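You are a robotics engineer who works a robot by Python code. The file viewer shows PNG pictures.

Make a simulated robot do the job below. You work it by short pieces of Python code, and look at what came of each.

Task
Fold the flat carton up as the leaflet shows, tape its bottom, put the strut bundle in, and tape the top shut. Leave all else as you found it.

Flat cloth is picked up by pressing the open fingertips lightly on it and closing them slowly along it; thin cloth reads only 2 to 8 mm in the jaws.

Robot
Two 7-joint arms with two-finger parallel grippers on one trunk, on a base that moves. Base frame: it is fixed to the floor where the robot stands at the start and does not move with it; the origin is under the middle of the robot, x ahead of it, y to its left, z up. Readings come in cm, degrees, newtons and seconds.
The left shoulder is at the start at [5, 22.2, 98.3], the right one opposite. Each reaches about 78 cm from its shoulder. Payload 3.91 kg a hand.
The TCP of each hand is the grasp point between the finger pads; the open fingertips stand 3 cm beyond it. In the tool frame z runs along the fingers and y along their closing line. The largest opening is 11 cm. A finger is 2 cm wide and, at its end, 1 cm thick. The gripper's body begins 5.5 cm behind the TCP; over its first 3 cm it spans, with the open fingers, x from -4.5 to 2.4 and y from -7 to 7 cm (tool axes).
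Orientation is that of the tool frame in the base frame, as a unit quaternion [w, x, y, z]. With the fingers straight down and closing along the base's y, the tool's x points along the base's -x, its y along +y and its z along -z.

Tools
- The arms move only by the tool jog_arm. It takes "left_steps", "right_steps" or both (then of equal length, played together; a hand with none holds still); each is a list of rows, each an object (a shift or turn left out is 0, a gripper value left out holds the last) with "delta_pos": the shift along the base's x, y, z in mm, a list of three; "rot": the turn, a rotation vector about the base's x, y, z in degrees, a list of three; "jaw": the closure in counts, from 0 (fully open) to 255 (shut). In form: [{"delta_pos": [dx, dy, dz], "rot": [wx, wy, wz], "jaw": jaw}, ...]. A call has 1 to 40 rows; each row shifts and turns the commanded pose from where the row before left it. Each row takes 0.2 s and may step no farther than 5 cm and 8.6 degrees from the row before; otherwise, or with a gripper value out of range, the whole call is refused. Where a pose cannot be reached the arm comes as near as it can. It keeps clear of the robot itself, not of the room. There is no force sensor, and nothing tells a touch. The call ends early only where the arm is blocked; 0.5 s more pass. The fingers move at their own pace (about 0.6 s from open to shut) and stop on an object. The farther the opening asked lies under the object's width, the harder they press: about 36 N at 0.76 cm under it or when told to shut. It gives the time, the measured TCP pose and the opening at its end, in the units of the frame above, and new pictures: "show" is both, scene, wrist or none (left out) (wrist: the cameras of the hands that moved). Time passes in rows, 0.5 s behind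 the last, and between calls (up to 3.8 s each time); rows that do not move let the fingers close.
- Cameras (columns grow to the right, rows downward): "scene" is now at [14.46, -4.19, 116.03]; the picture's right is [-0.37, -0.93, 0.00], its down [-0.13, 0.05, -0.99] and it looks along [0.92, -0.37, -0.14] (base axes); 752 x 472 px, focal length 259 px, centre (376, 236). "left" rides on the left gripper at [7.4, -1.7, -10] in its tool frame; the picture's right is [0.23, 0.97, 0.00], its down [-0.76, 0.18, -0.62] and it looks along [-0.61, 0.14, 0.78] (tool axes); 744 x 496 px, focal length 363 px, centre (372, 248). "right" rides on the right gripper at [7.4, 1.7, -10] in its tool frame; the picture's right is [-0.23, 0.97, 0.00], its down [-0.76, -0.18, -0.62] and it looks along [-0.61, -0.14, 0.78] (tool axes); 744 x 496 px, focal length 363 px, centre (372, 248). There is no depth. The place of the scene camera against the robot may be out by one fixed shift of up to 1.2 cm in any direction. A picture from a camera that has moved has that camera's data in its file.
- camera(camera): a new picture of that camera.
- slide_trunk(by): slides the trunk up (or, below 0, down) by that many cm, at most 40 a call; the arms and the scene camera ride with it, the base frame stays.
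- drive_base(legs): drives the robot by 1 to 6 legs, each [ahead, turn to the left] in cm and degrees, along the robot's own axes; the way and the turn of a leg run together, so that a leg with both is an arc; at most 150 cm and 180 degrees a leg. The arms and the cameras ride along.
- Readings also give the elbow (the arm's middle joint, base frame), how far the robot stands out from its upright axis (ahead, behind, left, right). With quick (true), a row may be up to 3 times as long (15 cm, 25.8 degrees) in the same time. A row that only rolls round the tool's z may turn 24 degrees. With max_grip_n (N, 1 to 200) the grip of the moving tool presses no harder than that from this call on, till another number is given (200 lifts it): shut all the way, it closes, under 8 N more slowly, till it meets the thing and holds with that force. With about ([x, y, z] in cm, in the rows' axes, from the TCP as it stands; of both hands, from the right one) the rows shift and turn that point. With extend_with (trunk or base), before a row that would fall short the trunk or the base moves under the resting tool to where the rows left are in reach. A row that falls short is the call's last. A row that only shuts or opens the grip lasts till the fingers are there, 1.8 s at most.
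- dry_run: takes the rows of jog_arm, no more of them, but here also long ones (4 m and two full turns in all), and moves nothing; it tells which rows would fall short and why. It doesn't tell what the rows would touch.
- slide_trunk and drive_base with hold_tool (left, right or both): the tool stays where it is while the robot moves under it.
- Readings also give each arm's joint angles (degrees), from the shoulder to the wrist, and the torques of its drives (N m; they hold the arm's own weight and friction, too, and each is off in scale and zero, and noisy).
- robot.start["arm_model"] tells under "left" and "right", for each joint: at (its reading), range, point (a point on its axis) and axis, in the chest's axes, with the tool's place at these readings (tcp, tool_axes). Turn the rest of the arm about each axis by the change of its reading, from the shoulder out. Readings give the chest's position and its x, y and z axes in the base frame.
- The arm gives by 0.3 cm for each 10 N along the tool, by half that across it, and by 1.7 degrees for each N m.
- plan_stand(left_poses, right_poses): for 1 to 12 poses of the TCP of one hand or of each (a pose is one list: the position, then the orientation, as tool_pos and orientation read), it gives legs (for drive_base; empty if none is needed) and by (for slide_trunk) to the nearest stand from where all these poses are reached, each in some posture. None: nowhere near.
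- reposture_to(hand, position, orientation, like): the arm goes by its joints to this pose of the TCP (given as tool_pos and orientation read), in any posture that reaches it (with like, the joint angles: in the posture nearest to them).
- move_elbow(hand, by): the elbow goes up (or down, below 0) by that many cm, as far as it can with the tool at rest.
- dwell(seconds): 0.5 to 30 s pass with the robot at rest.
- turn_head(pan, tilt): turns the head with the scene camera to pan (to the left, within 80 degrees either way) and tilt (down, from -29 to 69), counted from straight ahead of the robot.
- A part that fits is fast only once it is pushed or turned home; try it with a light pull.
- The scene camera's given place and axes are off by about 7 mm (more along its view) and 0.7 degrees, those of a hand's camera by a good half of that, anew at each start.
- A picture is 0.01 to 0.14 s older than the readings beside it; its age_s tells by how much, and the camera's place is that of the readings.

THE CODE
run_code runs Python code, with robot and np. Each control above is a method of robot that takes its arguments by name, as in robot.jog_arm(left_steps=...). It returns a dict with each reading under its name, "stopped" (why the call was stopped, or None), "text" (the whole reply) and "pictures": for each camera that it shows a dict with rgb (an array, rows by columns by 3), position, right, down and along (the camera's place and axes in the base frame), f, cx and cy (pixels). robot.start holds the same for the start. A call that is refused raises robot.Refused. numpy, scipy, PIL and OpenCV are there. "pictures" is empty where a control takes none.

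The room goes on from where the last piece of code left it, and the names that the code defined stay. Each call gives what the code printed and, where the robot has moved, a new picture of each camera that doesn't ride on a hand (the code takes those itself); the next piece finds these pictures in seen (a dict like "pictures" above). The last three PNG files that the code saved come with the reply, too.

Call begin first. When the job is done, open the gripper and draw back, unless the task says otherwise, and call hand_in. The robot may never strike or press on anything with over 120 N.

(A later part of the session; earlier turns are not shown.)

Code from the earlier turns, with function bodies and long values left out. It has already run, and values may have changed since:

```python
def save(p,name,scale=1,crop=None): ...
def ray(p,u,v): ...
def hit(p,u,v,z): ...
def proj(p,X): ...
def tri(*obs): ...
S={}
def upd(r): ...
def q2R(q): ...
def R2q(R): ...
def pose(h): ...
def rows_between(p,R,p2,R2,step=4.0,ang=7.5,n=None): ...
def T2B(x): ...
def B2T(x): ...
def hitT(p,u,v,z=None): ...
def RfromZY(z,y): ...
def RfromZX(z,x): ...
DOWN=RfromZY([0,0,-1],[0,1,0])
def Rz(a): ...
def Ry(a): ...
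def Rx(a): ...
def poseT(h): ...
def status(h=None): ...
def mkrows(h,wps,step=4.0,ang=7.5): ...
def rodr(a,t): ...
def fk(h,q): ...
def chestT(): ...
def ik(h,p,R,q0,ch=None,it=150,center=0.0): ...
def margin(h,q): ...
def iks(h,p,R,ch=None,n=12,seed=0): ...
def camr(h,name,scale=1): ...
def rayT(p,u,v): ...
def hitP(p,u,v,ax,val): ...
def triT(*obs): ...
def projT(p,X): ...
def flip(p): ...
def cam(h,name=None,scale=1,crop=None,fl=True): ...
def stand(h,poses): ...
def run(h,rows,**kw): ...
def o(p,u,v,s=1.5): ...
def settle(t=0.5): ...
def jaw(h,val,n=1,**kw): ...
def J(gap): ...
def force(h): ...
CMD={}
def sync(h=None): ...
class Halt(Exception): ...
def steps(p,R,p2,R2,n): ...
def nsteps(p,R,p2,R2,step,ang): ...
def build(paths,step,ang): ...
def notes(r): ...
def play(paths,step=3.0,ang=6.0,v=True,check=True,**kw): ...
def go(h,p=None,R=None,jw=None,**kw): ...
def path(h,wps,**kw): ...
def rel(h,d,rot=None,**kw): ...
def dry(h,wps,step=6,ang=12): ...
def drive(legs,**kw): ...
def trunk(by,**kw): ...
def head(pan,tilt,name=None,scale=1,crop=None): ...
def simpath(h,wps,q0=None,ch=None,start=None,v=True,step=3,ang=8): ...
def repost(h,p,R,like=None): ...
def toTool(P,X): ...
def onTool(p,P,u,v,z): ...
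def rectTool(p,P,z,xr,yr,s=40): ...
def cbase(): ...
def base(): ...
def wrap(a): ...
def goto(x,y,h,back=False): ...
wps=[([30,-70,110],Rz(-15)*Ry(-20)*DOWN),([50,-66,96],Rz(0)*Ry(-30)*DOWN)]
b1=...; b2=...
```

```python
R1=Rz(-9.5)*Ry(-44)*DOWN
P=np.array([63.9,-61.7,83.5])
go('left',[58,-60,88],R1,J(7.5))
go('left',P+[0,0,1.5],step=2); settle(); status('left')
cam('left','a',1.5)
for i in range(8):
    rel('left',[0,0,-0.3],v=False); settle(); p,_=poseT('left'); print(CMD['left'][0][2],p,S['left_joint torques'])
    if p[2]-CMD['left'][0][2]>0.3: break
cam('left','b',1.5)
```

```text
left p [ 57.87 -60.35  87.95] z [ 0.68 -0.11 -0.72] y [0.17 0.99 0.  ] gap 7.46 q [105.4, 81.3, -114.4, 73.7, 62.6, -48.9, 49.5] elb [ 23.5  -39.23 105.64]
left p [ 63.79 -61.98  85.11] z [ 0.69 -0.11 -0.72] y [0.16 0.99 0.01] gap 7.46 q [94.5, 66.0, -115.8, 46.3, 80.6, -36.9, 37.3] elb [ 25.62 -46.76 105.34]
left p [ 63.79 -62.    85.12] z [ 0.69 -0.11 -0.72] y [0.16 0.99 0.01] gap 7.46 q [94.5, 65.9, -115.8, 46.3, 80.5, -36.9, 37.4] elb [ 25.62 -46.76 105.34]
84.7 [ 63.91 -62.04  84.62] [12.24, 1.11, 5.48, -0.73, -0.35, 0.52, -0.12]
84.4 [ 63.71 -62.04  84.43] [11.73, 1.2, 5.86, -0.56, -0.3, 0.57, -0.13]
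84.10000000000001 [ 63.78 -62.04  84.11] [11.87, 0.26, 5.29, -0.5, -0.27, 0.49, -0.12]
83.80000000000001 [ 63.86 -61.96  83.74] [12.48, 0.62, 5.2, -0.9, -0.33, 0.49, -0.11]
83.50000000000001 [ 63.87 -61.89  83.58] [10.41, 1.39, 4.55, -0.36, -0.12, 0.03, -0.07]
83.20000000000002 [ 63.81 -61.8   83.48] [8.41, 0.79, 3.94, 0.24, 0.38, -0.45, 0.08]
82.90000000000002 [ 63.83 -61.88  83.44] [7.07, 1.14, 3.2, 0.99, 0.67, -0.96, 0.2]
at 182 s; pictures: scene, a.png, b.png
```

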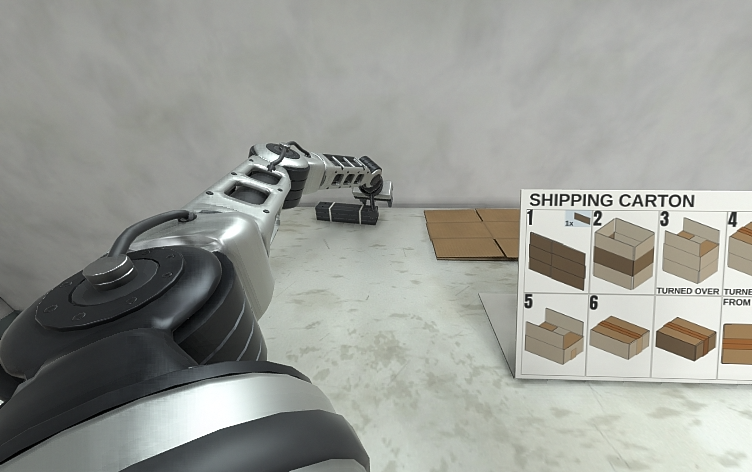

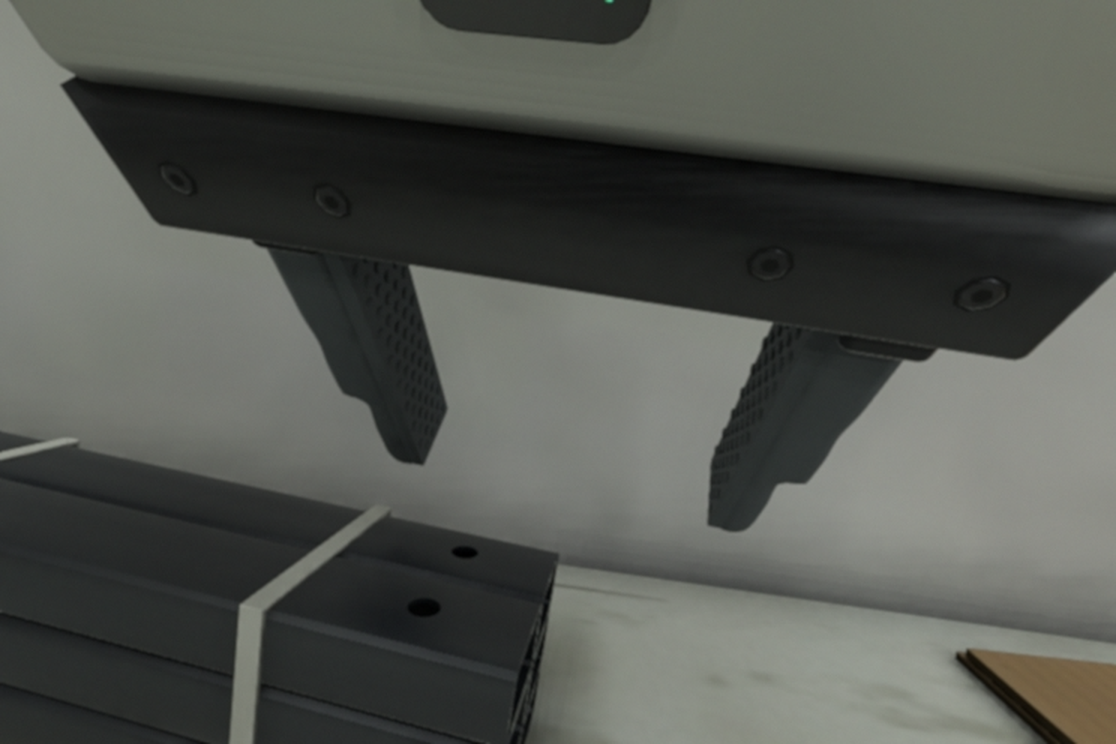

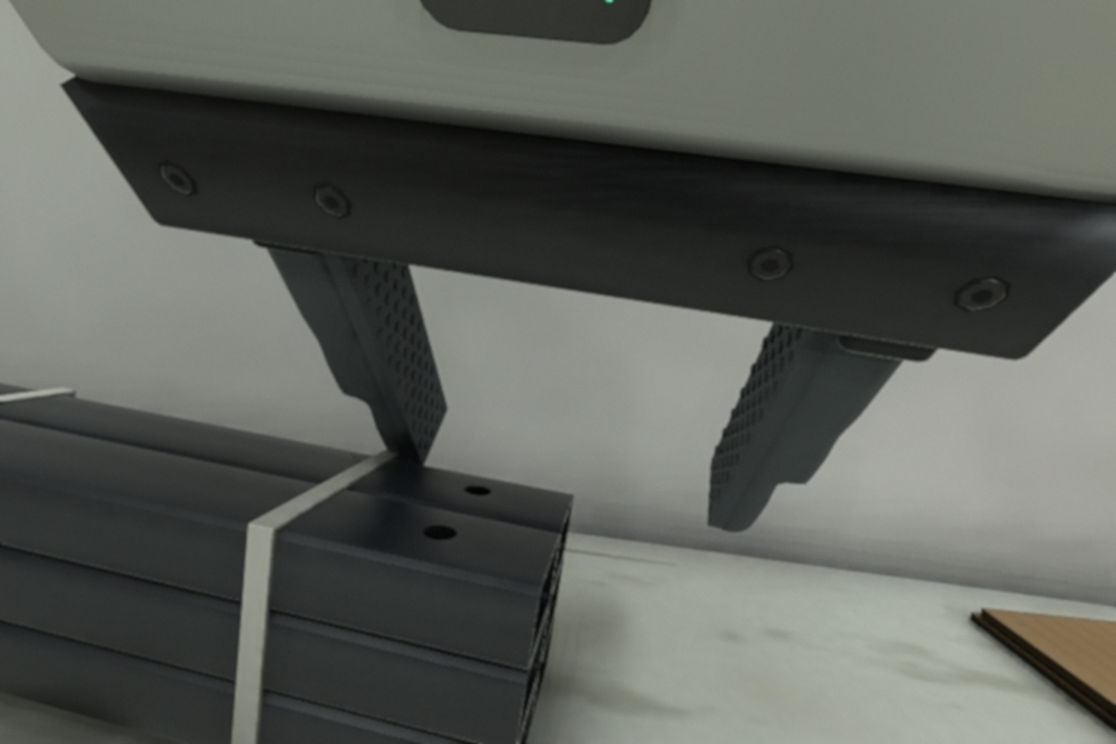

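```python
rel('left',[0,0,4],step=2)
go('left',[54,-58,93],Rz(0)*Ry(-35)*DOWN); settle(); b1=cam('left','a',1.5)
go('left',[53,-44,92],Rz(-15)*Ry(-35)*DOWN); settle(); b2=cam('left','b',1.5)
```

```text
left p [ 63.8  -61.98  86.8 ] z [ 0.68 -0.11 -0.72] y [0.17 0.99 0.  ] gap 7.46 q [96.0, 67.0, -113.2, 47.2, 79.6, -39.7, 35.5] elb [ 25.68 -46.35 105.67]
left p [ 54.12 -58.24  92.82] z [ 0.57 -0.   -0.82] y [ 0.  1. -0.] gap 7.46 q [113.8, 84.1, -108.5, 79.8, 64.7, -72.7, 51.7] elb [ 22.9  -37.95 106.01]
left p [ 52.83 -44.13  91.79] z [ 0.55 -0.15 -0.82] y [ 0.26  0.96 -0.  ] gap 7.46 q [116.3, 105.6, -100.3, 80.0, 73.1, -69.4, 12.8] elb [ 16.68 -29.93 101.2 ]
at 187 s; pictures: scene, a.png, b.png
```

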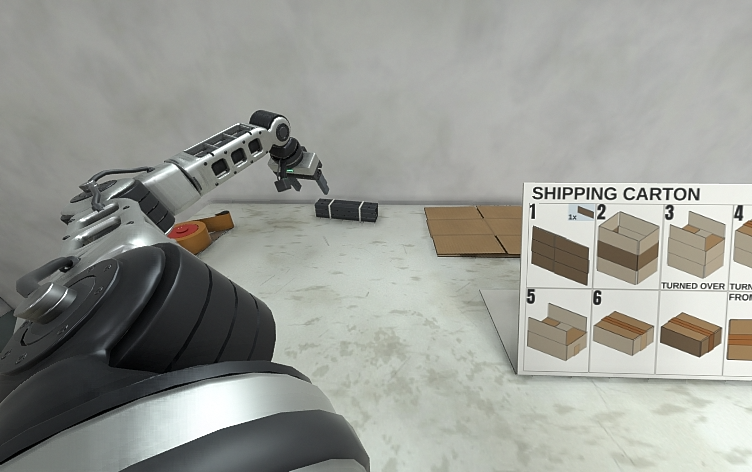

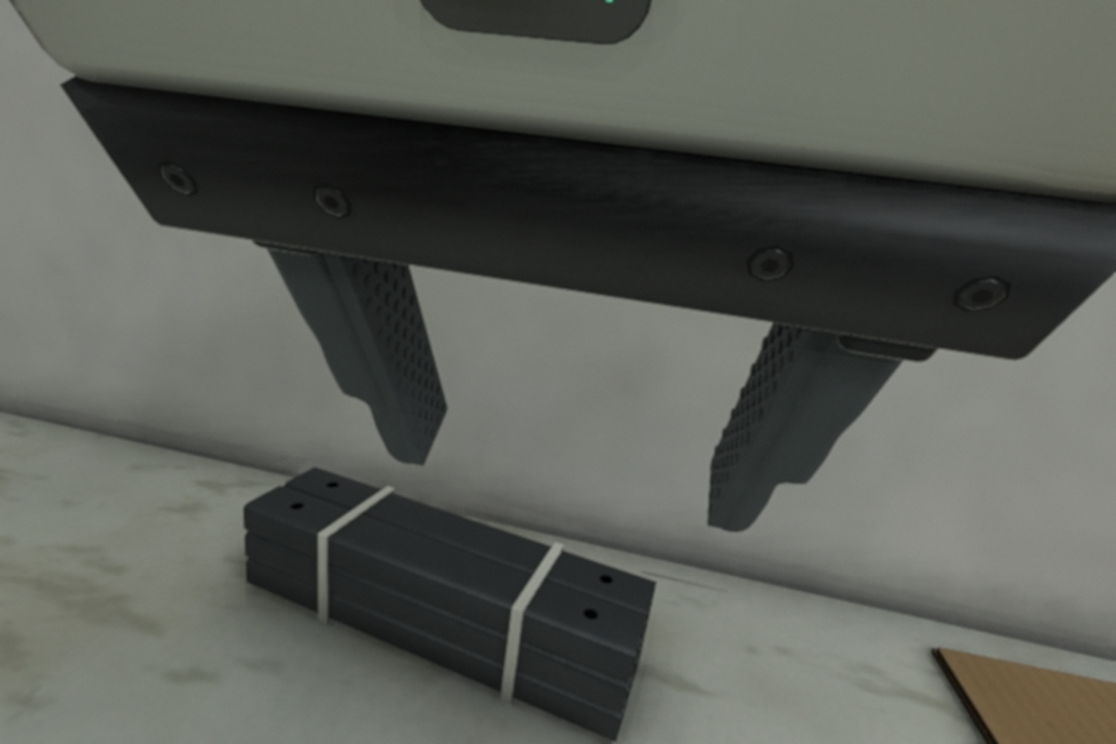

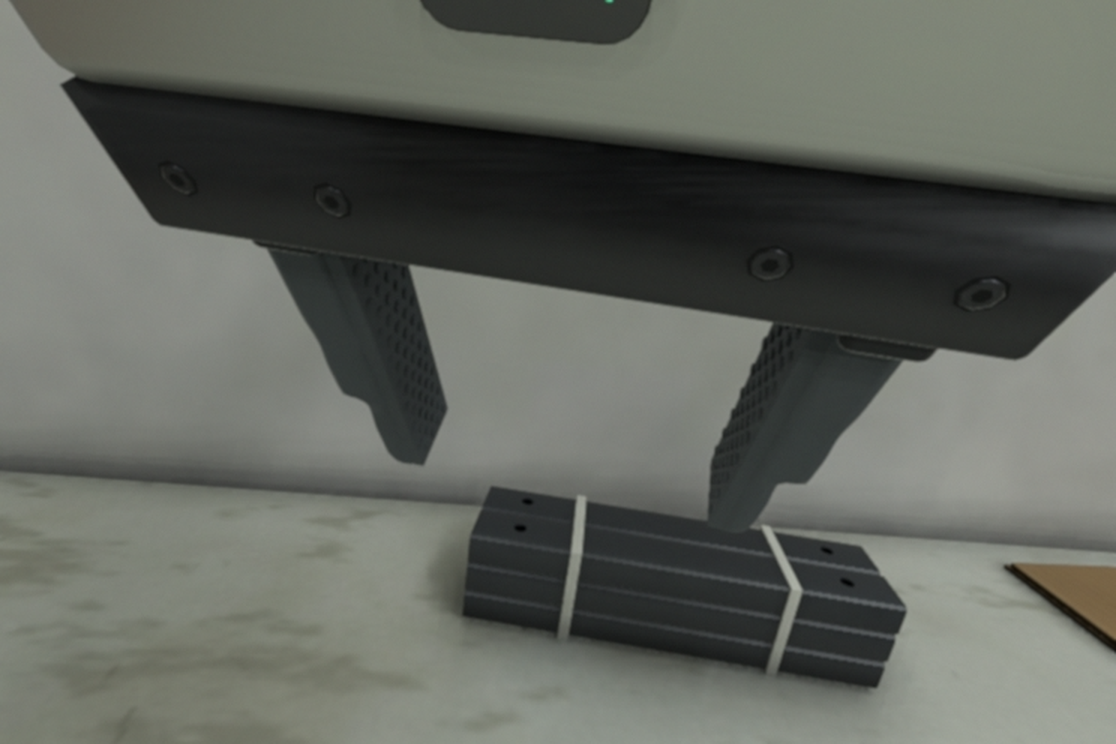

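```python
H=[]
for nm,a,b in [('h1',(297,506),(520,528)),('h2',(332,485),(528,501)),('h3',(590,614),(847,582)),('h4',(606,579),(827,551))]:
    X,e=triT(o(b1,*a),o(b2,*b)); H.append(X); print(nm,X,e)
H=np.array(H); C=H.mean(0); ax=(H[0]+H[1]-H[2]-H[3]); yaw=np.degrees(np.arctan2(-ax[0],ax[1])); print(C,yaw)
R1=Rz(yaw)*Ry(-44)*DOWN
P=C+Rz(yaw).apply([-1.0,0,0]); P[2]=83.55
go('left',P+[-2,0,4],R1); go('left',P+[0,0,1],step=2); settle()
c1=cam('left','a',1.5)
```

```text
h1 [ 64.04 -44.45  80.65] [array([ 0. , -0.1]), array([0. , 0.1])]
h2 [ 66.43 -44.88  80.71] [array([ 0.1, -0.3]), array([0. , 0.4])]
h3 [ 61.45 -59.88  80.69] [array([ 0. , -0.7]), array([0.1, 0.6])]
h4 [ 63.94 -60.32  80.67] [array([-0. , -0.2]), array([0. , 0.1])]
[ 63.96 -52.38  80.68] -9.358113834802927
left p [ 60.83 -52.5   87.5 ] z [ 0.69 -0.11 -0.72] y [0.17 0.99 0.  ] gap 7.46 q [105.2, 86.1, -113.9, 64.2, 72.4, -42.8, 32.5] elb [ 22.29 -37.29 104.8 ]
left p [ 62.98 -52.31  84.44] z [ 0.69 -0.11 -0.72] y [0.17 0.99 0.  ] gap 7.46 q [98.1, 80.2, -116.0, 53.9, 82.3, -35.0, 27.8] elb [ 24.04 -39.84 104.62]
at 190 s; pictures: scene, a.png
```

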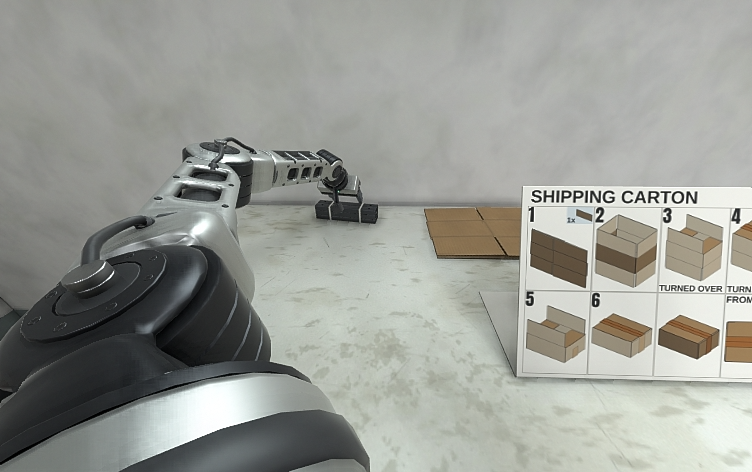

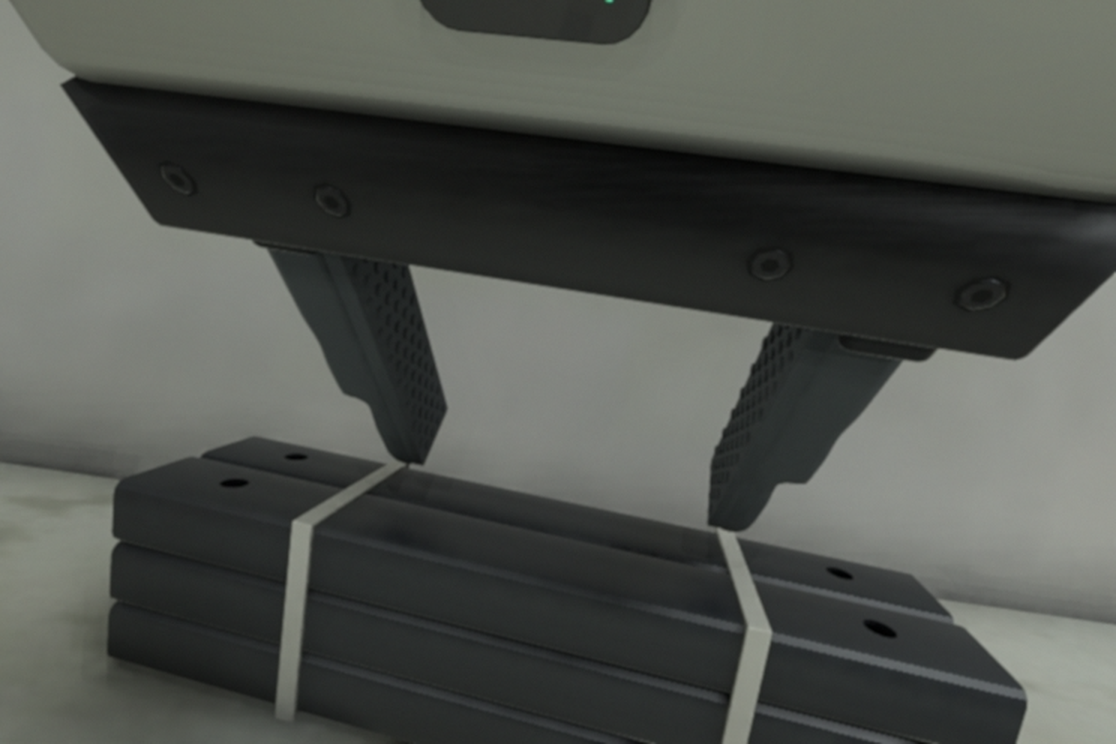

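```python
go('left',P+[0.8,-0.1,-0.7],step=0.6); settle(); status('left'); print(S['left_joint torques'])
rel('left',[-4,0.6,0],step=0.5); settle()
cam('left','a',1.5)
```

```text
left p [ 63.62 -52.37  83.84] z [ 0.7  -0.12 -0.71] y [ 0.17  0.99 -0.  ] gap 7.45 q [94.4, 77.6, -115.8, 49.4, 86.8, -31.8, 25.6] elb [ 24.08 -41.25 104.29]
left p [ 63.64 -52.37  83.84] z [ 0.7  -0.12 -0.71] y [ 0.17  0.99 -0.  ] gap 7.45 q [94.4, 77.6, -115.8, 49.5, 86.7, -31.8, 25.7] elb [ 24.08 -41.25 104.29]
[2.65, 0.02, 1.95, 1.38, 0.28, -0.78, -0.16]
left p [ 59.87 -52.13  83.89] z [ 0.7  -0.12 -0.7 ] y [ 0.17  0.99 -0.  ] gap 7.45 q [98.4, 87.5, -114.6, 67.4, 68.3, -35.5, 40.3] elb [ 21.94 -36.53 104.07]
at 194 s; pictures: scene, a.png
```

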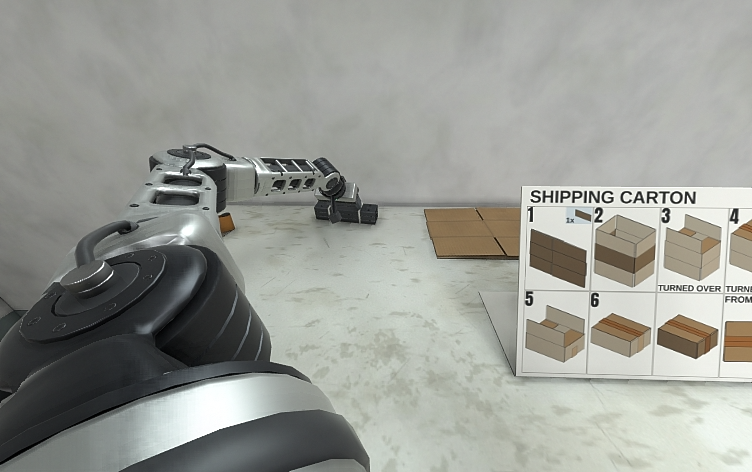

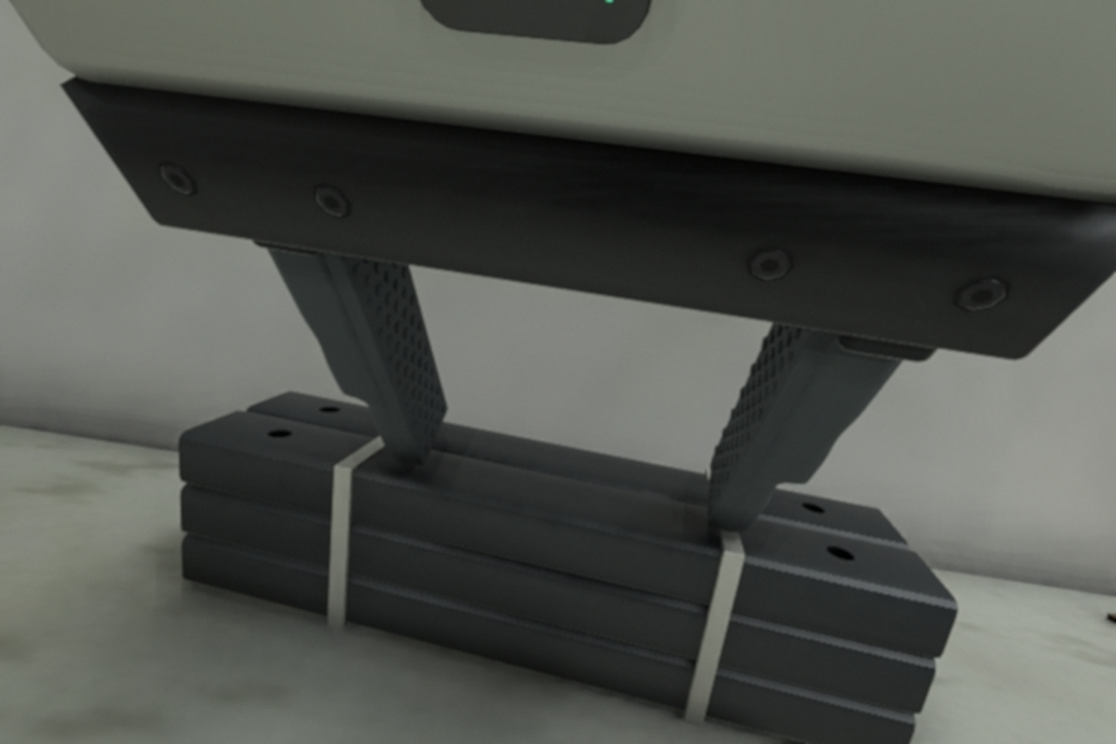

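```python
c2=cam('left')
H=np.array([hitT(c2,u/1.5,v/1.5,80.7) for u,v in [(280,433),(329,409),(840,553),(813,508)]]); C=H.mean(0); ax=(H[0]+H[1]-H[2]-H[3]); yaw=np.degrees(np.arctan2(-ax[0],ax[1])); print(C,yaw)
R1=Rz(yaw)*Ry(-48)*DOWN
E=C+Rz(yaw).apply([2.45,0,0])
P=E+Rz(yaw).apply([0.3,0,0]); P[2]=82.2
rel('left',[0,0,3],step=1.5)
if dry('left',[(P+[0,0,3.5],R1),(P,R1)],step=2):
    go('left',P+[0,0,3.5],R1,step=2); go('left',P,R1,step=1); settle(); status('left')
    cam('left','a',1.5)
    rel('left',Rz(yaw).apply([-5,0,0]),step=0.7); settle()
    cam('left','b',1.5)
```

```text
[ 64.08 -52.39  80.7 ] -9.22418163274672
left p [ 59.64 -51.83  85.76] z [ 0.69 -0.11 -0.72] y [0.16 0.99 0.  ] gap 7.46 q [100.8, 88.9, -111.3, 68.6, 69.3, -41.7, 36.3] elb [ 21.69 -35.77 104.08]
every row is in reach
left p [ 66.87 -52.84  85.75] z [ 0.73 -0.12 -0.67] y [ 0.16  0.99 -0.  ] gap 7.46 q [89.1, 71.1, -108.8, 35.7, 96.1, -31.4, 13.3] elb [ 25.2  -44.36 103.41]
left p [ 66.6  -52.88  82.17] z [ 0.73 -0.12 -0.67] y [ 0.16  0.99 -0.  ] gap 7.46 q [81.3, 68.7, -106.4, 31.8, 101.6, -27.3, 10.5] elb [ 25.47 -45.17 102.24]
left p [ 66.6  -52.89  82.17] z [ 0.73 -0.12 -0.67] y [0.16 0.99 0.  ] gap 7.46 q [81.4, 68.7, -106.4, 31.9, 101.5, -27.3, 10.5] elb [ 25.47 -45.17 102.24]
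left p [ 61.96 -52.21  82.42] z [ 0.74 -0.12 -0.67] y [0.17 0.99 0.  ] gap 7.45 q [96.6, 83.2, -119.3, 60.8, 70.2, -27.8, 42.1] elb [ 22.94 -38.31 104.03]
at 200 s; pictures: scene, a.png, b.png
```

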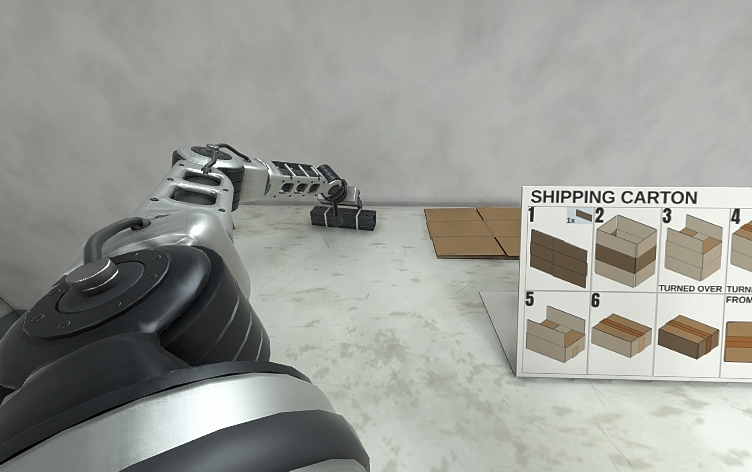

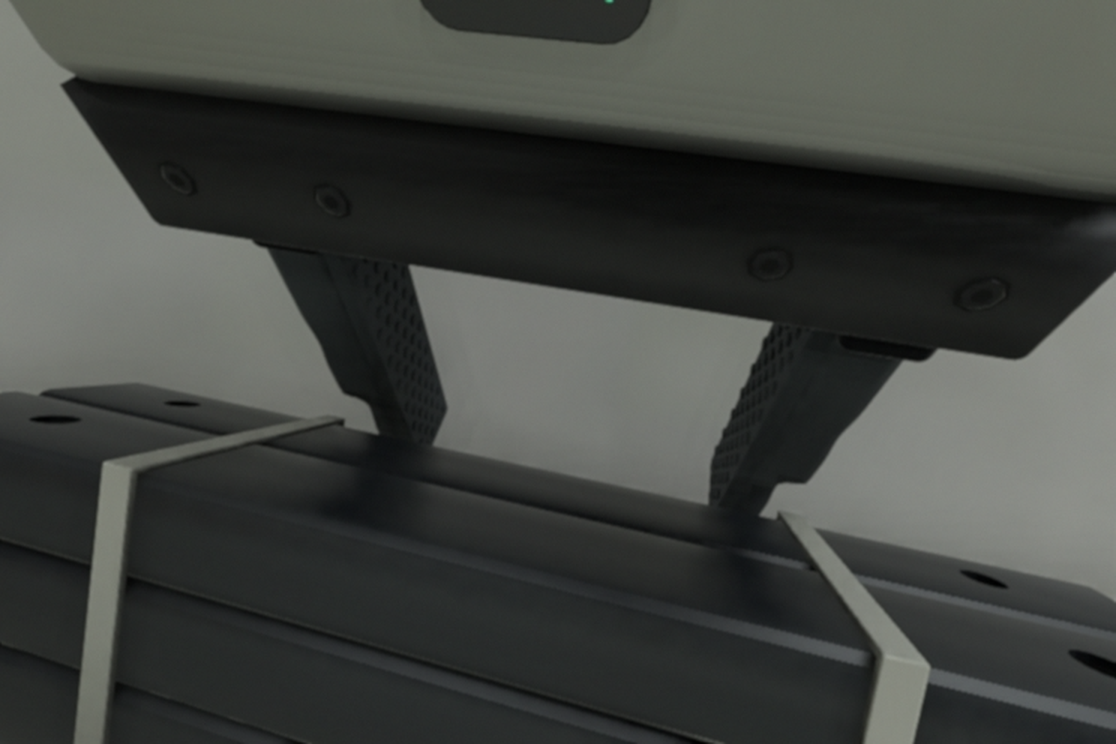

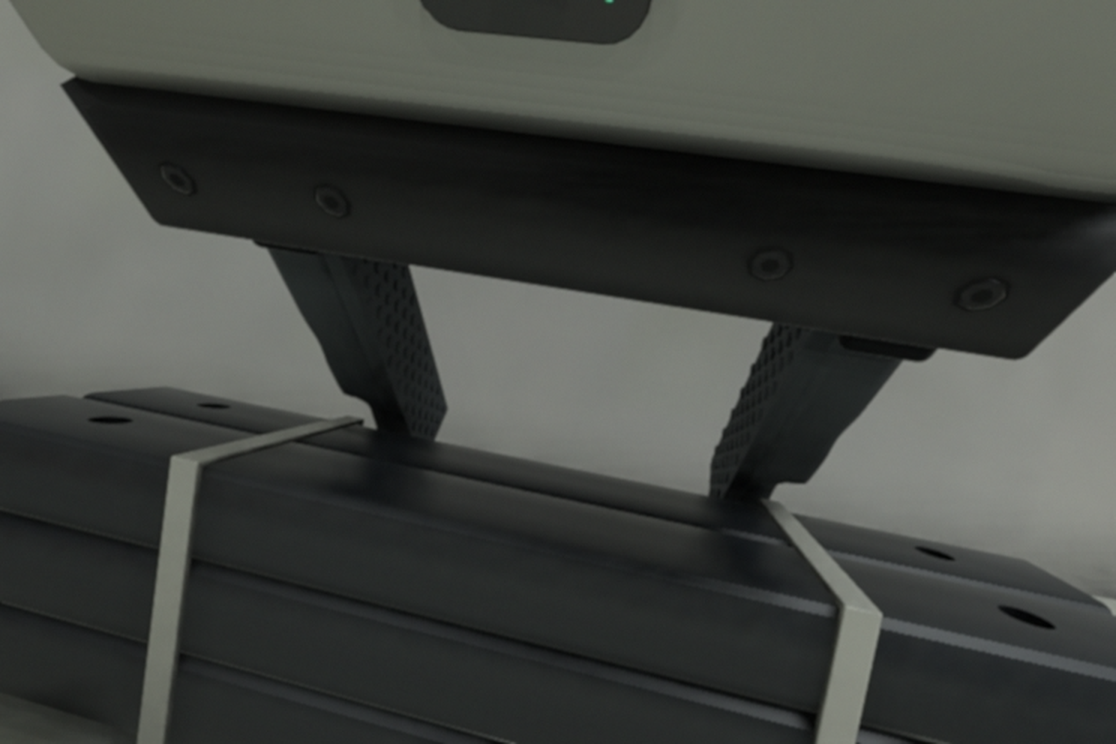

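```python
rel('left',Rz(yaw).apply([-5,0,0])+[0,0,-0.2],rot=Rz(yaw).apply([0,14,0]),step=0.7)
rel('left',Rz(yaw).apply([-7,0,0]),rot=Rz(yaw).apply([0,10,0]),step=0.8); settle()
rel('left',[1.5,0,8],step=2)
go('left',[42,-49,92],Rz(-9)*Ry(-5)*DOWN,0); settle()
c3=cam('left','a',1.5)
```

```text
left p [ 57.1  -51.48  82.29] z [ 0.56 -0.1  -0.82] y [ 0.17  0.99 -0.  ] gap 7.45 q [100.7, 88.7, -114.7, 69.0, 77.1, -46.2, 32.6] elb [ 22.22 -36.21 104.18]
left p [ 50.05 -50.27  81.89] z [ 0.4  -0.06 -0.91] y [0.16 0.99 0.  ] gap 7.46 q [101.6, 97.2, -109.7, 83.0, 75.8, -61.5, 34.7] elb [ 19.05 -32.72 103.58]
left p [ 51.41 -50.4   90.  ] z [ 0.4  -0.06 -0.92] y [0.16 0.99 0.  ] gap 7.46 q [105.5, 95.1, -98.4, 79.0, 75.8, -75.7, 28.8] elb [ 20.02 -33.31 104.09]
left p [ 41.87 -49.12  91.66] z [ 0.09 -0.02 -1.  ] y [ 0.16  0.99 -0.  ] gap 10.98 q [107.0, 99.9, -91.3, 89.0, 84.0, -101.1, 32.5] elb [ 18.45 -31.43 103.21]
at 208 s; pictures: scene, a.png
```

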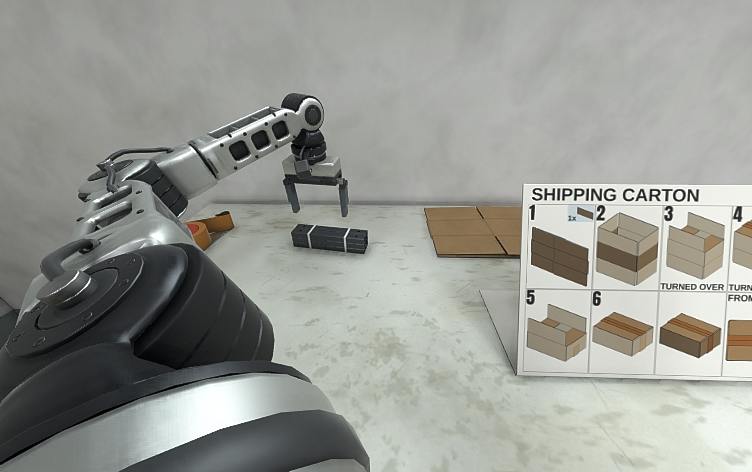

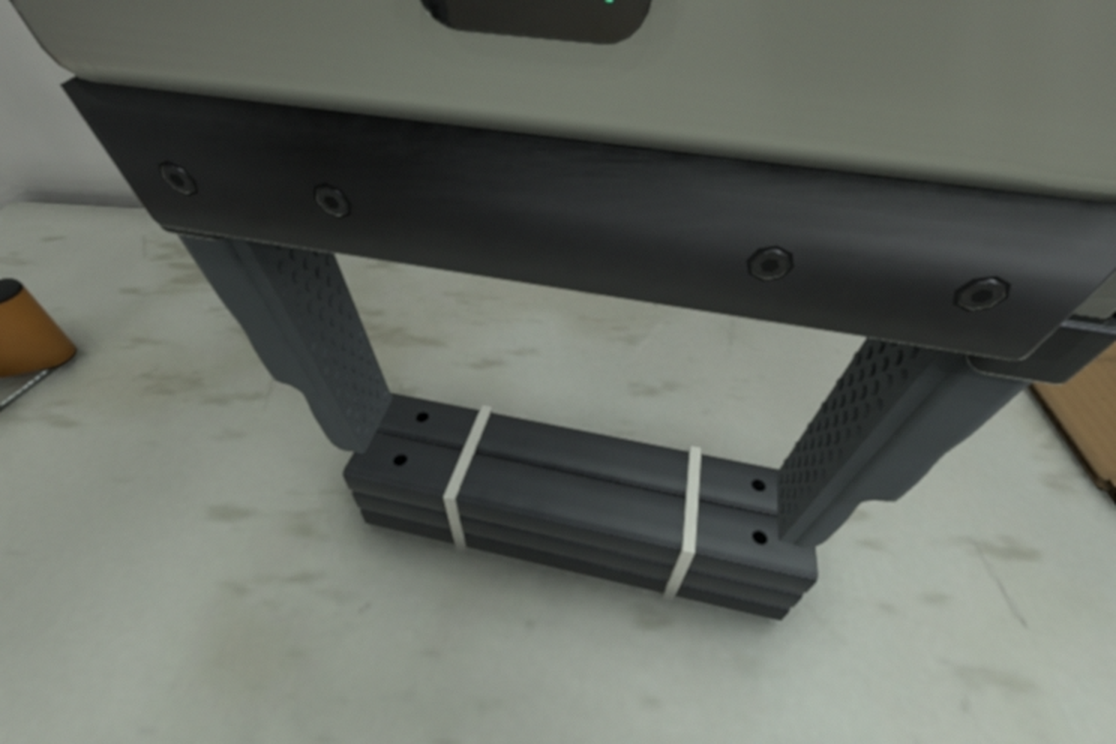

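```python
H=np.array([hitT(c3,u/1.5,v/1.5,80.7) for u,v in [(400,460),(422,417),(760,538),(758,485)]]); C=H.mean(0); ax=(H[0]+H[1]-H[2]-H[3]); yaw=np.degrees(np.arctan2(-ax[0],ax[1])); print(C,yaw)
R1=Rz(yaw-90)*DOWN
P=np.array([C[0],C[1],79.5])
BP=np.array([43,-25.5,79.5])
if dry('left',[(P+[0,0,8],R1),(P,R1),(P+[0,0,8],R1),(BP+[0,0,8],DOWN),(BP,DOWN)]):
    go('left',P+[0,0,8],R1,J(8)); settle(); cam('left','a',1.5)
    go('left',P,step=2); settle(); print(jaw('left',255)); settle()
    rel('left',[0,0,8],step=2); settle(); print(S['left_joint torques']); cam('left','b',1.5)
```

```text
[ 46.85 -49.83  80.7 ] -9.08484733835322
every row is in reach
left p [ 46.86 -49.97  87.32] z [ 0. -0. -1.] y [ 0.99 -0.16  0.  ] gap 7.97 q [96.5, 88.9, -92.0, 68.4, 88.6, -94.1, -66.3] elb [ 21.82 -36.15 104.33]
left p [ 46.87 -49.84  79.37] z [-0. -0. -1.] y [ 0.99 -0.16 -0.  ] gap 7.97 q [86.3, 88.1, -98.1, 67.6, 94.5, -78.9, -66.4] elb [ 21.95 -36.17 103.48]
5.0
left p [ 46.94 -49.99  87.42] z [-0. -0. -1.] y [ 0.99 -0.16 -0.  ] gap 5.0 q [93.1, 89.0, -88.3, 68.7, 88.4, -94.4, -65.9] elb [ 21.61 -35.63 104.48]
[8.76, 0.54, 8.61, 1.17, -0.13, 0.01, -0.15]
at 217 s; pictures: scene, a.png, b.png
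```

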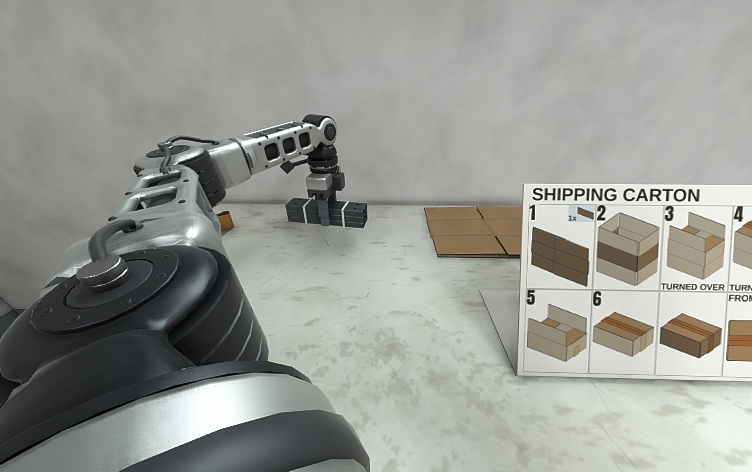

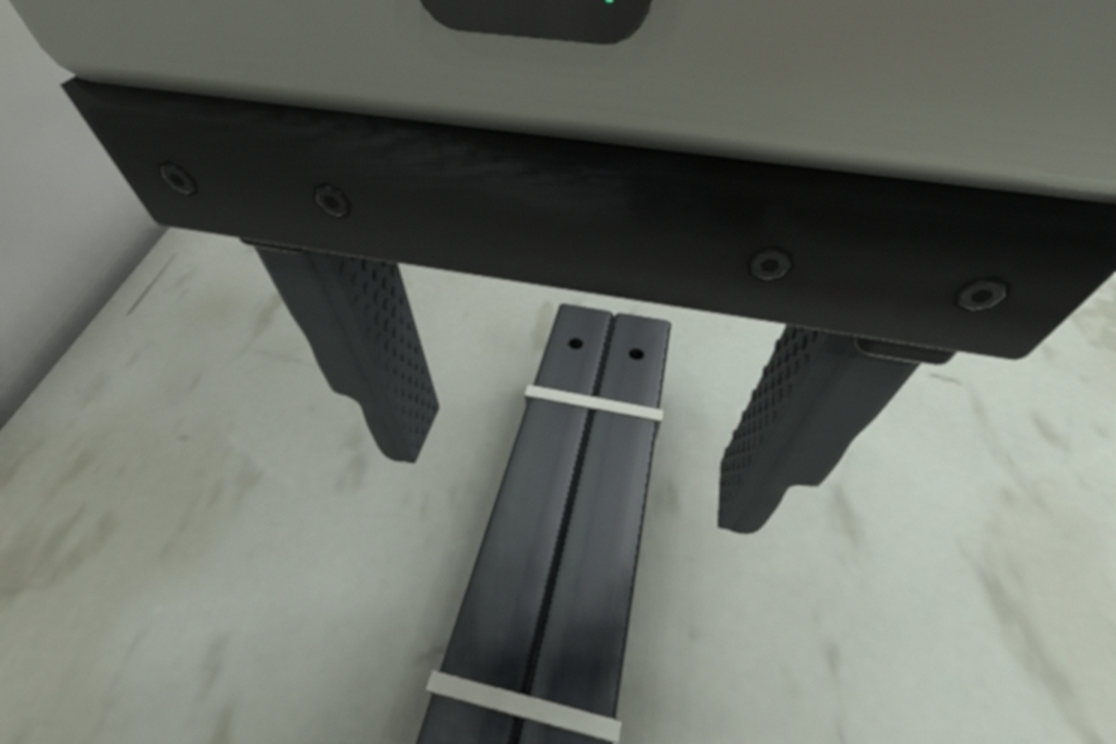

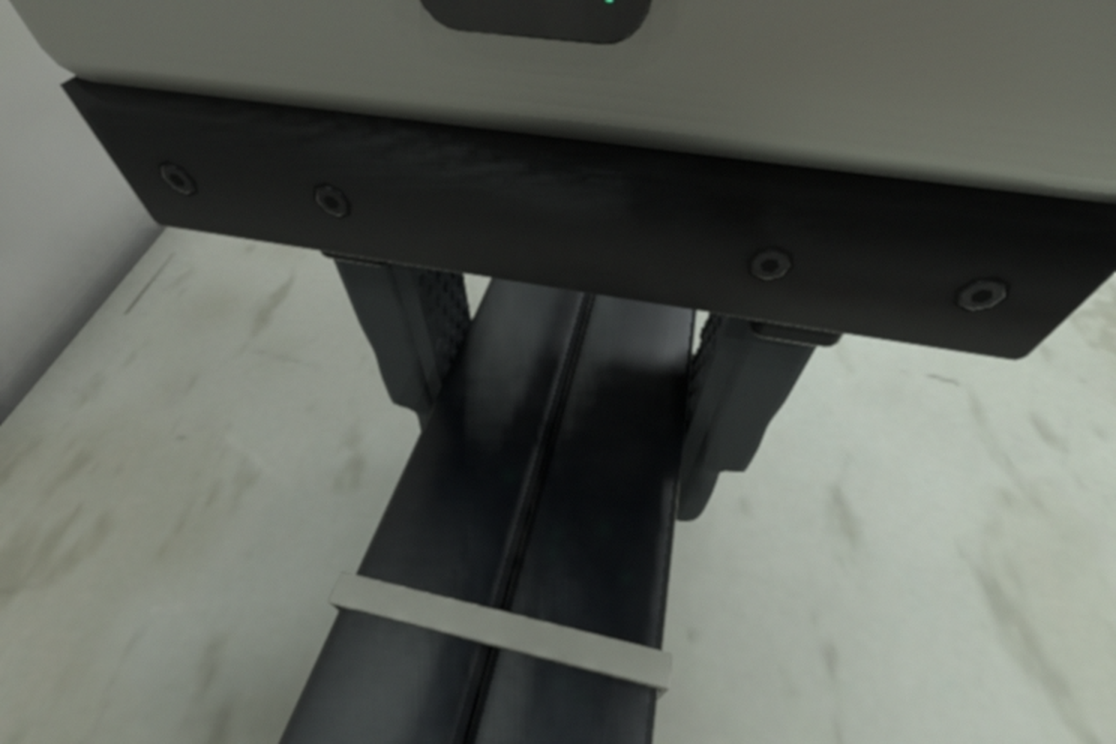

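```python
go('left',BP+[0,0,8],DOWN); go('left',BP+[0,0,0.0],step=1.5); settle(); status('left')
jaw('left',J(8)); rel('left',[0,0,12])
path('left',[([40,-55,92],Rz(-30)*Ry(-10)*DOWN),([44,-76,88],Rz(-35)*Ry(-20)*DOWN)]); settle()
k1=cam('left','a',1.5)
```

```text
left p [ 43.16 -25.59  87.4 ] z [-0.  0. -1.] y [0. 1. 0.] gap 5.0 q [91.5, 109.7, -83.4, 55.8, 85.1, -96.4, -1.0] elb [ 14.73 -28.09 103.56]
left p [ 43.07 -25.63  79.36] z [-0.  0. -1.] y [0.01 1.   0.  ] gap 5.0 q [95.0, 109.3, -104.6, 54.9, 94.3, -81.2, -1.3] elb [ 14.72 -28.42 102.77]
left p [ 43.1  -25.64  79.35] z [-0.  0. -1.] y [0.01 1.   0.  ] gap 5.0 q [95.0, 109.3, -104.6, 54.9, 94.3, -81.2, -1.4] elb [ 14.72 -28.42 102.77]
left p [ 43.18 -25.55  91.43] z [-0.  0. -1.] y [0.01 1.   0.  ] gap 7.99 q [86.8, 108.4, -73.7, 53.8, 82.9, -101.4, -1.9] elb [ 15.14 -28.35 104.93]
left p [ 44.3  -76.2   88.06] z [ 0.28 -0.19 -0.94] y [0.57 0.82 0.  ] gap 7.99 q [86.2, 66.3, -82.3, 79.6, 77.3, -77.2, 32.3] elb [ 25.88 -46.84 104.09]
at 229 s; pictures: scene, a.png
```

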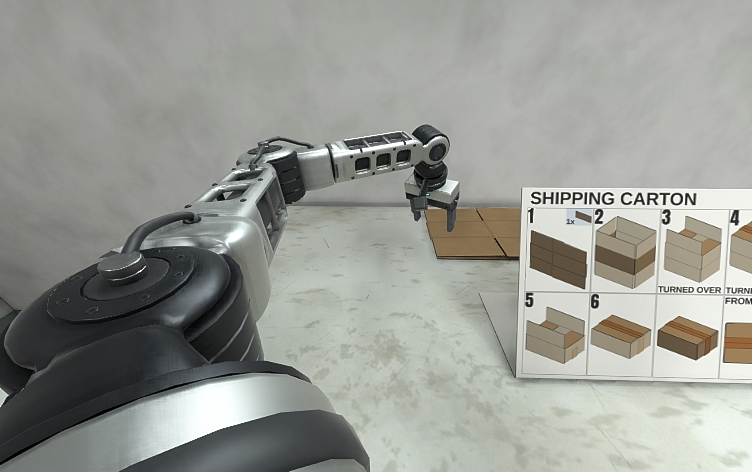

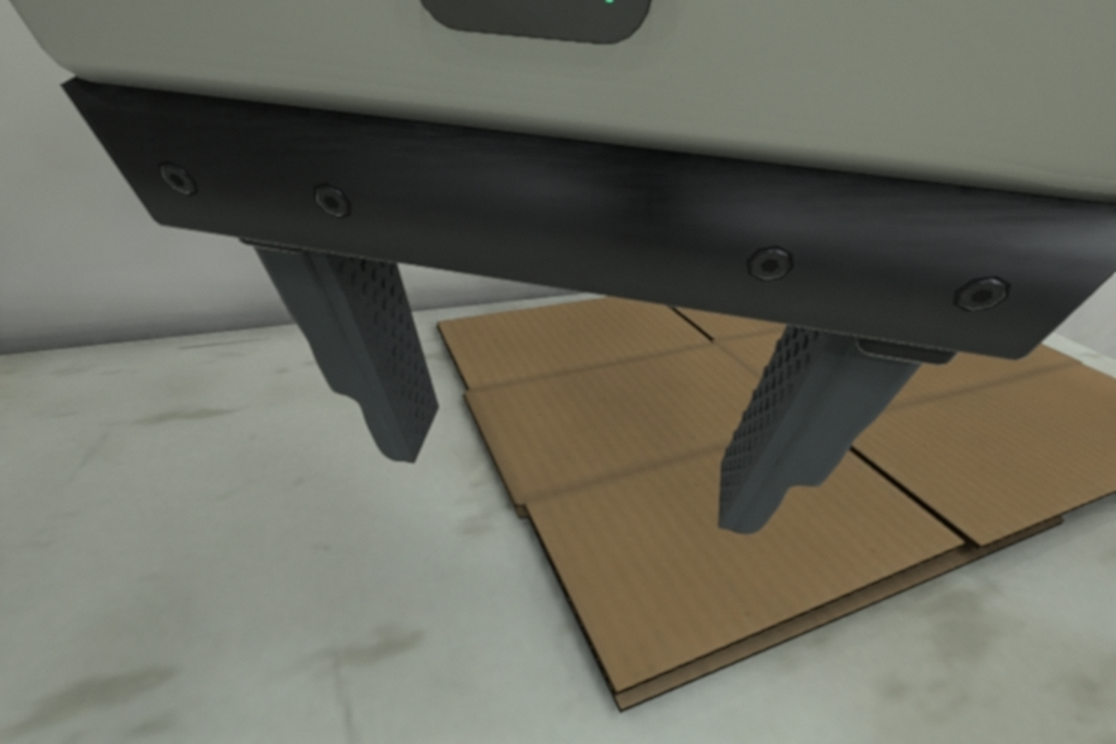

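```python
for uv in [(621,712),(617,693),(520,504),(467,393),(439,323),(965,543),(980,547),(1063,522),(851,449),(712,340)]: print(uv,hitT(k1,uv[0]/1.5,uv[1]/1.5,76.5),hitT(k1,uv[0]/1.5,uv[1]/1.5,77.3))
R1=Rz(-50)*Ry(-35)*DOWN
P=np.array([52,-83,80.5])
if dry('left',[(P+[0,0,2],R1),(P-[0,0,2],R1)]):
    go('left',P+[0,0,0.5],R1,J(8),step=2); settle()
    for i in range(10):
        rel('left',[0,0,-0.3],v=False); settle(); p,_=poseT('left'); print(round(CMD['left'][0][2],2),p,S['left_joint torques'])
        if p[2]-CMD['left'][0][2]>0.35: break
    k2=cam('left','a',1.5)
    rel('left',[0,4,0],step=0.6); settle(); print(S['left_joint torques'])
    k3=cam('left','b',1.5)
```

```text
(621, 712) [ 41.81 -78.37  76.5 ] [ 41.51 -78.08  77.3 ]
(617, 693) [ 42.38 -78.53  76.5 ] [ 42.06 -78.23  77.3 ]
(520, 504) [ 51.38 -78.31  76.5 ] [ 50.66 -78.02  77.3 ]
(467, 393) [ 60.64 -78.31  76.5 ] [ 59.52 -78.02  77.3 ]
(439, 323) [ 69.69 -78.67  76.5 ] [ 68.18 -78.36  77.3 ]
(965, 543) [ 42.62 -96.78  76.5 ] [ 42.29 -95.69  77.3 ]
(980, 547) [ 42.22 -97.24  76.5 ] [ 41.9  -96.13  77.3 ]
(1063, 522) [  41.82 -103.01   76.5 ] [  41.52 -101.65   77.3 ]
(851, 449) [ 49.42 -97.06  76.5 ] [ 48.79 -95.96  77.3 ]
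(712, 340) [ 62.21 -97.07  76.5 ] [ 61.02 -95.97  77.3 ]
every row is in reach
left p [ 52.03 -83.16  80.87] z [ 0.37 -0.44 -0.82] y [ 0.77  0.64 -0.  ] gap 7.99 q [74.5, 52.1, -77.9, 50.4, 81.9, -49.0, 1.5] elb [ 25.67 -53.81  99.69]
80.7 [ 52.22 -83.27  80.48] [14.73, 3.4, 5.83, 1.99, -0.05, 0.59, -0.11]
80.4 [ 52.13 -83.18  80.29] [14.73, 3.67, 5.77, 1.84, -0.12, 0.54, -0.12]
80.1 [ 52.19 -83.18  80.07] [13.22, 3.55, 5.15, 1.9, -0.05, 0.24, -0.18]
79.8 [ 52.15 -83.17  79.9 ] [11.27, 2.9, 4.53, 1.95, -0.08, -0.13, -0.25]
79.5 [ 52.15 -83.15  79.86] [8.72, 2.16, 3.18, 2.12, -0.17, -0.54, -0.35]
left p [ 52.05 -79.63  79.93] z [ 0.37 -0.46 -0.81] y [ 0.77  0.64 -0.02] gap 8.03 q [73.2, 59.1, -80.7, 56.7, 86.0, -45.3, 1.0] elb [ 25.74 -49.97  99.9 ]
[6.71, 5.32, 2.42, -0.08, -0.91, -1.32, -0.44]
at 239 s; pictures: scene, a.png, b.png
```

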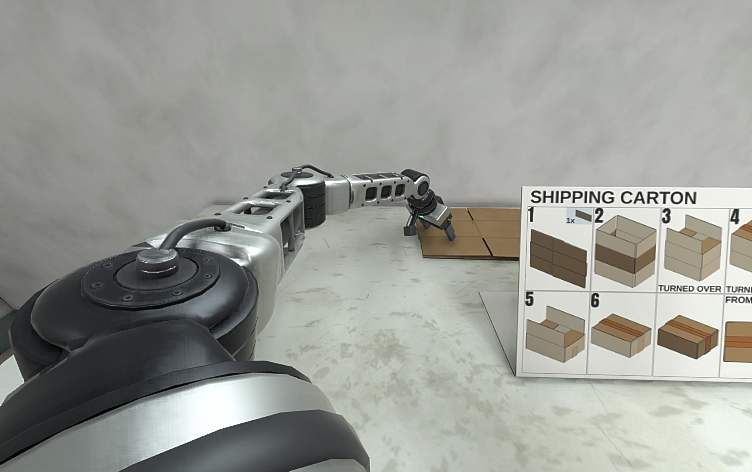

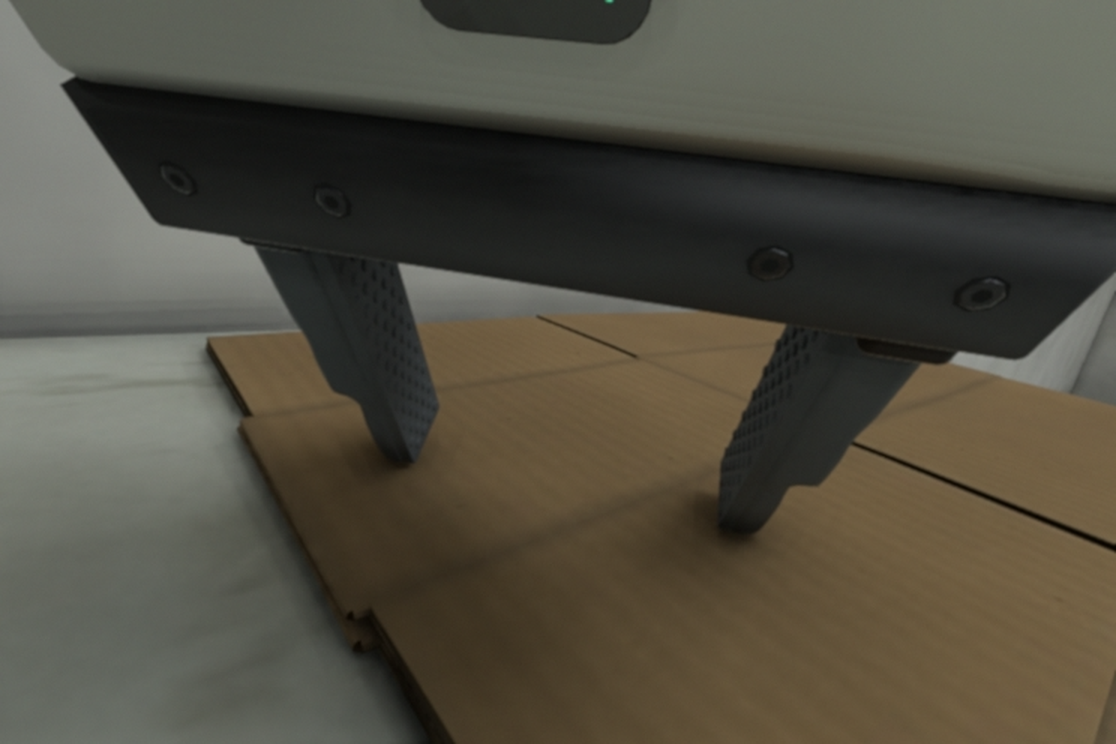

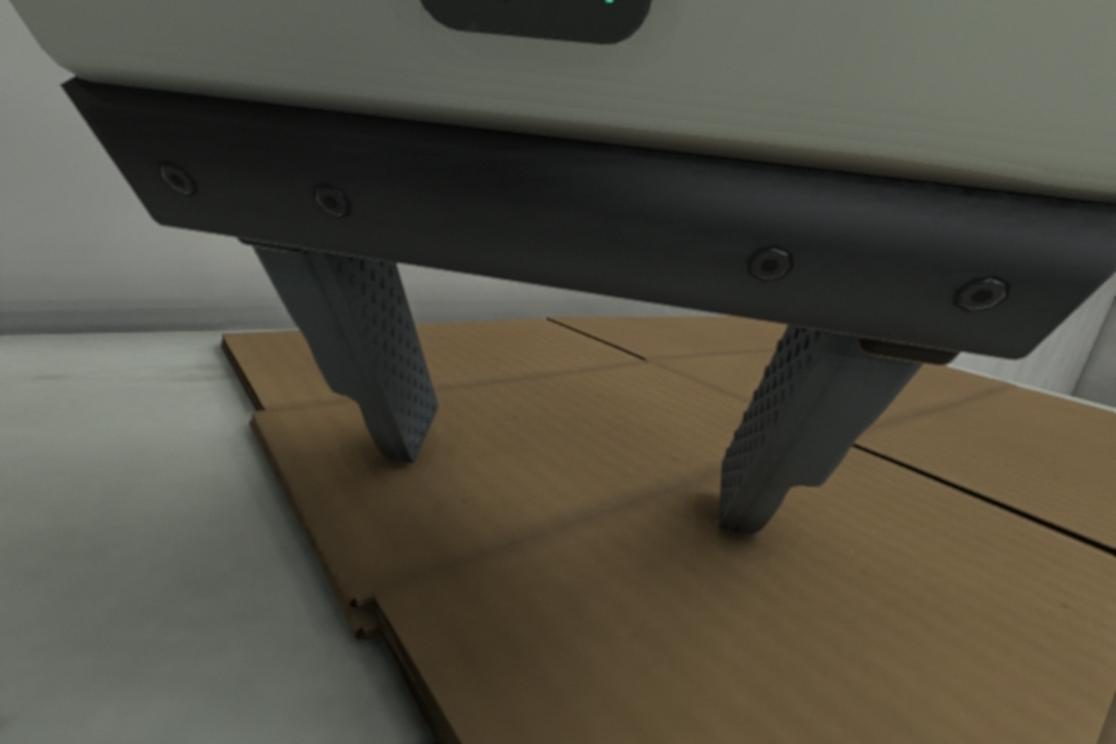

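```python
rel('left',[-3,20,0.1],step=0.8); settle(); print(S['left_joint torques'])
k3=cam('left','b',1.5)
```

```text
left p [ 49.24 -59.56  79.84] z [ 0.37 -0.45 -0.81] y [ 0.76  0.65 -0.01] gap 8.01 q [60.8, 92.9, -80.5, 81.7, 103.8, -35.8, -13.6] elb [ 20.59 -34.21 104.76]
[1.12, 7.17, 2.27, 0.14, -0.94, -1.32, -0.5]
at 245 s; pictures: scene, b.png
```

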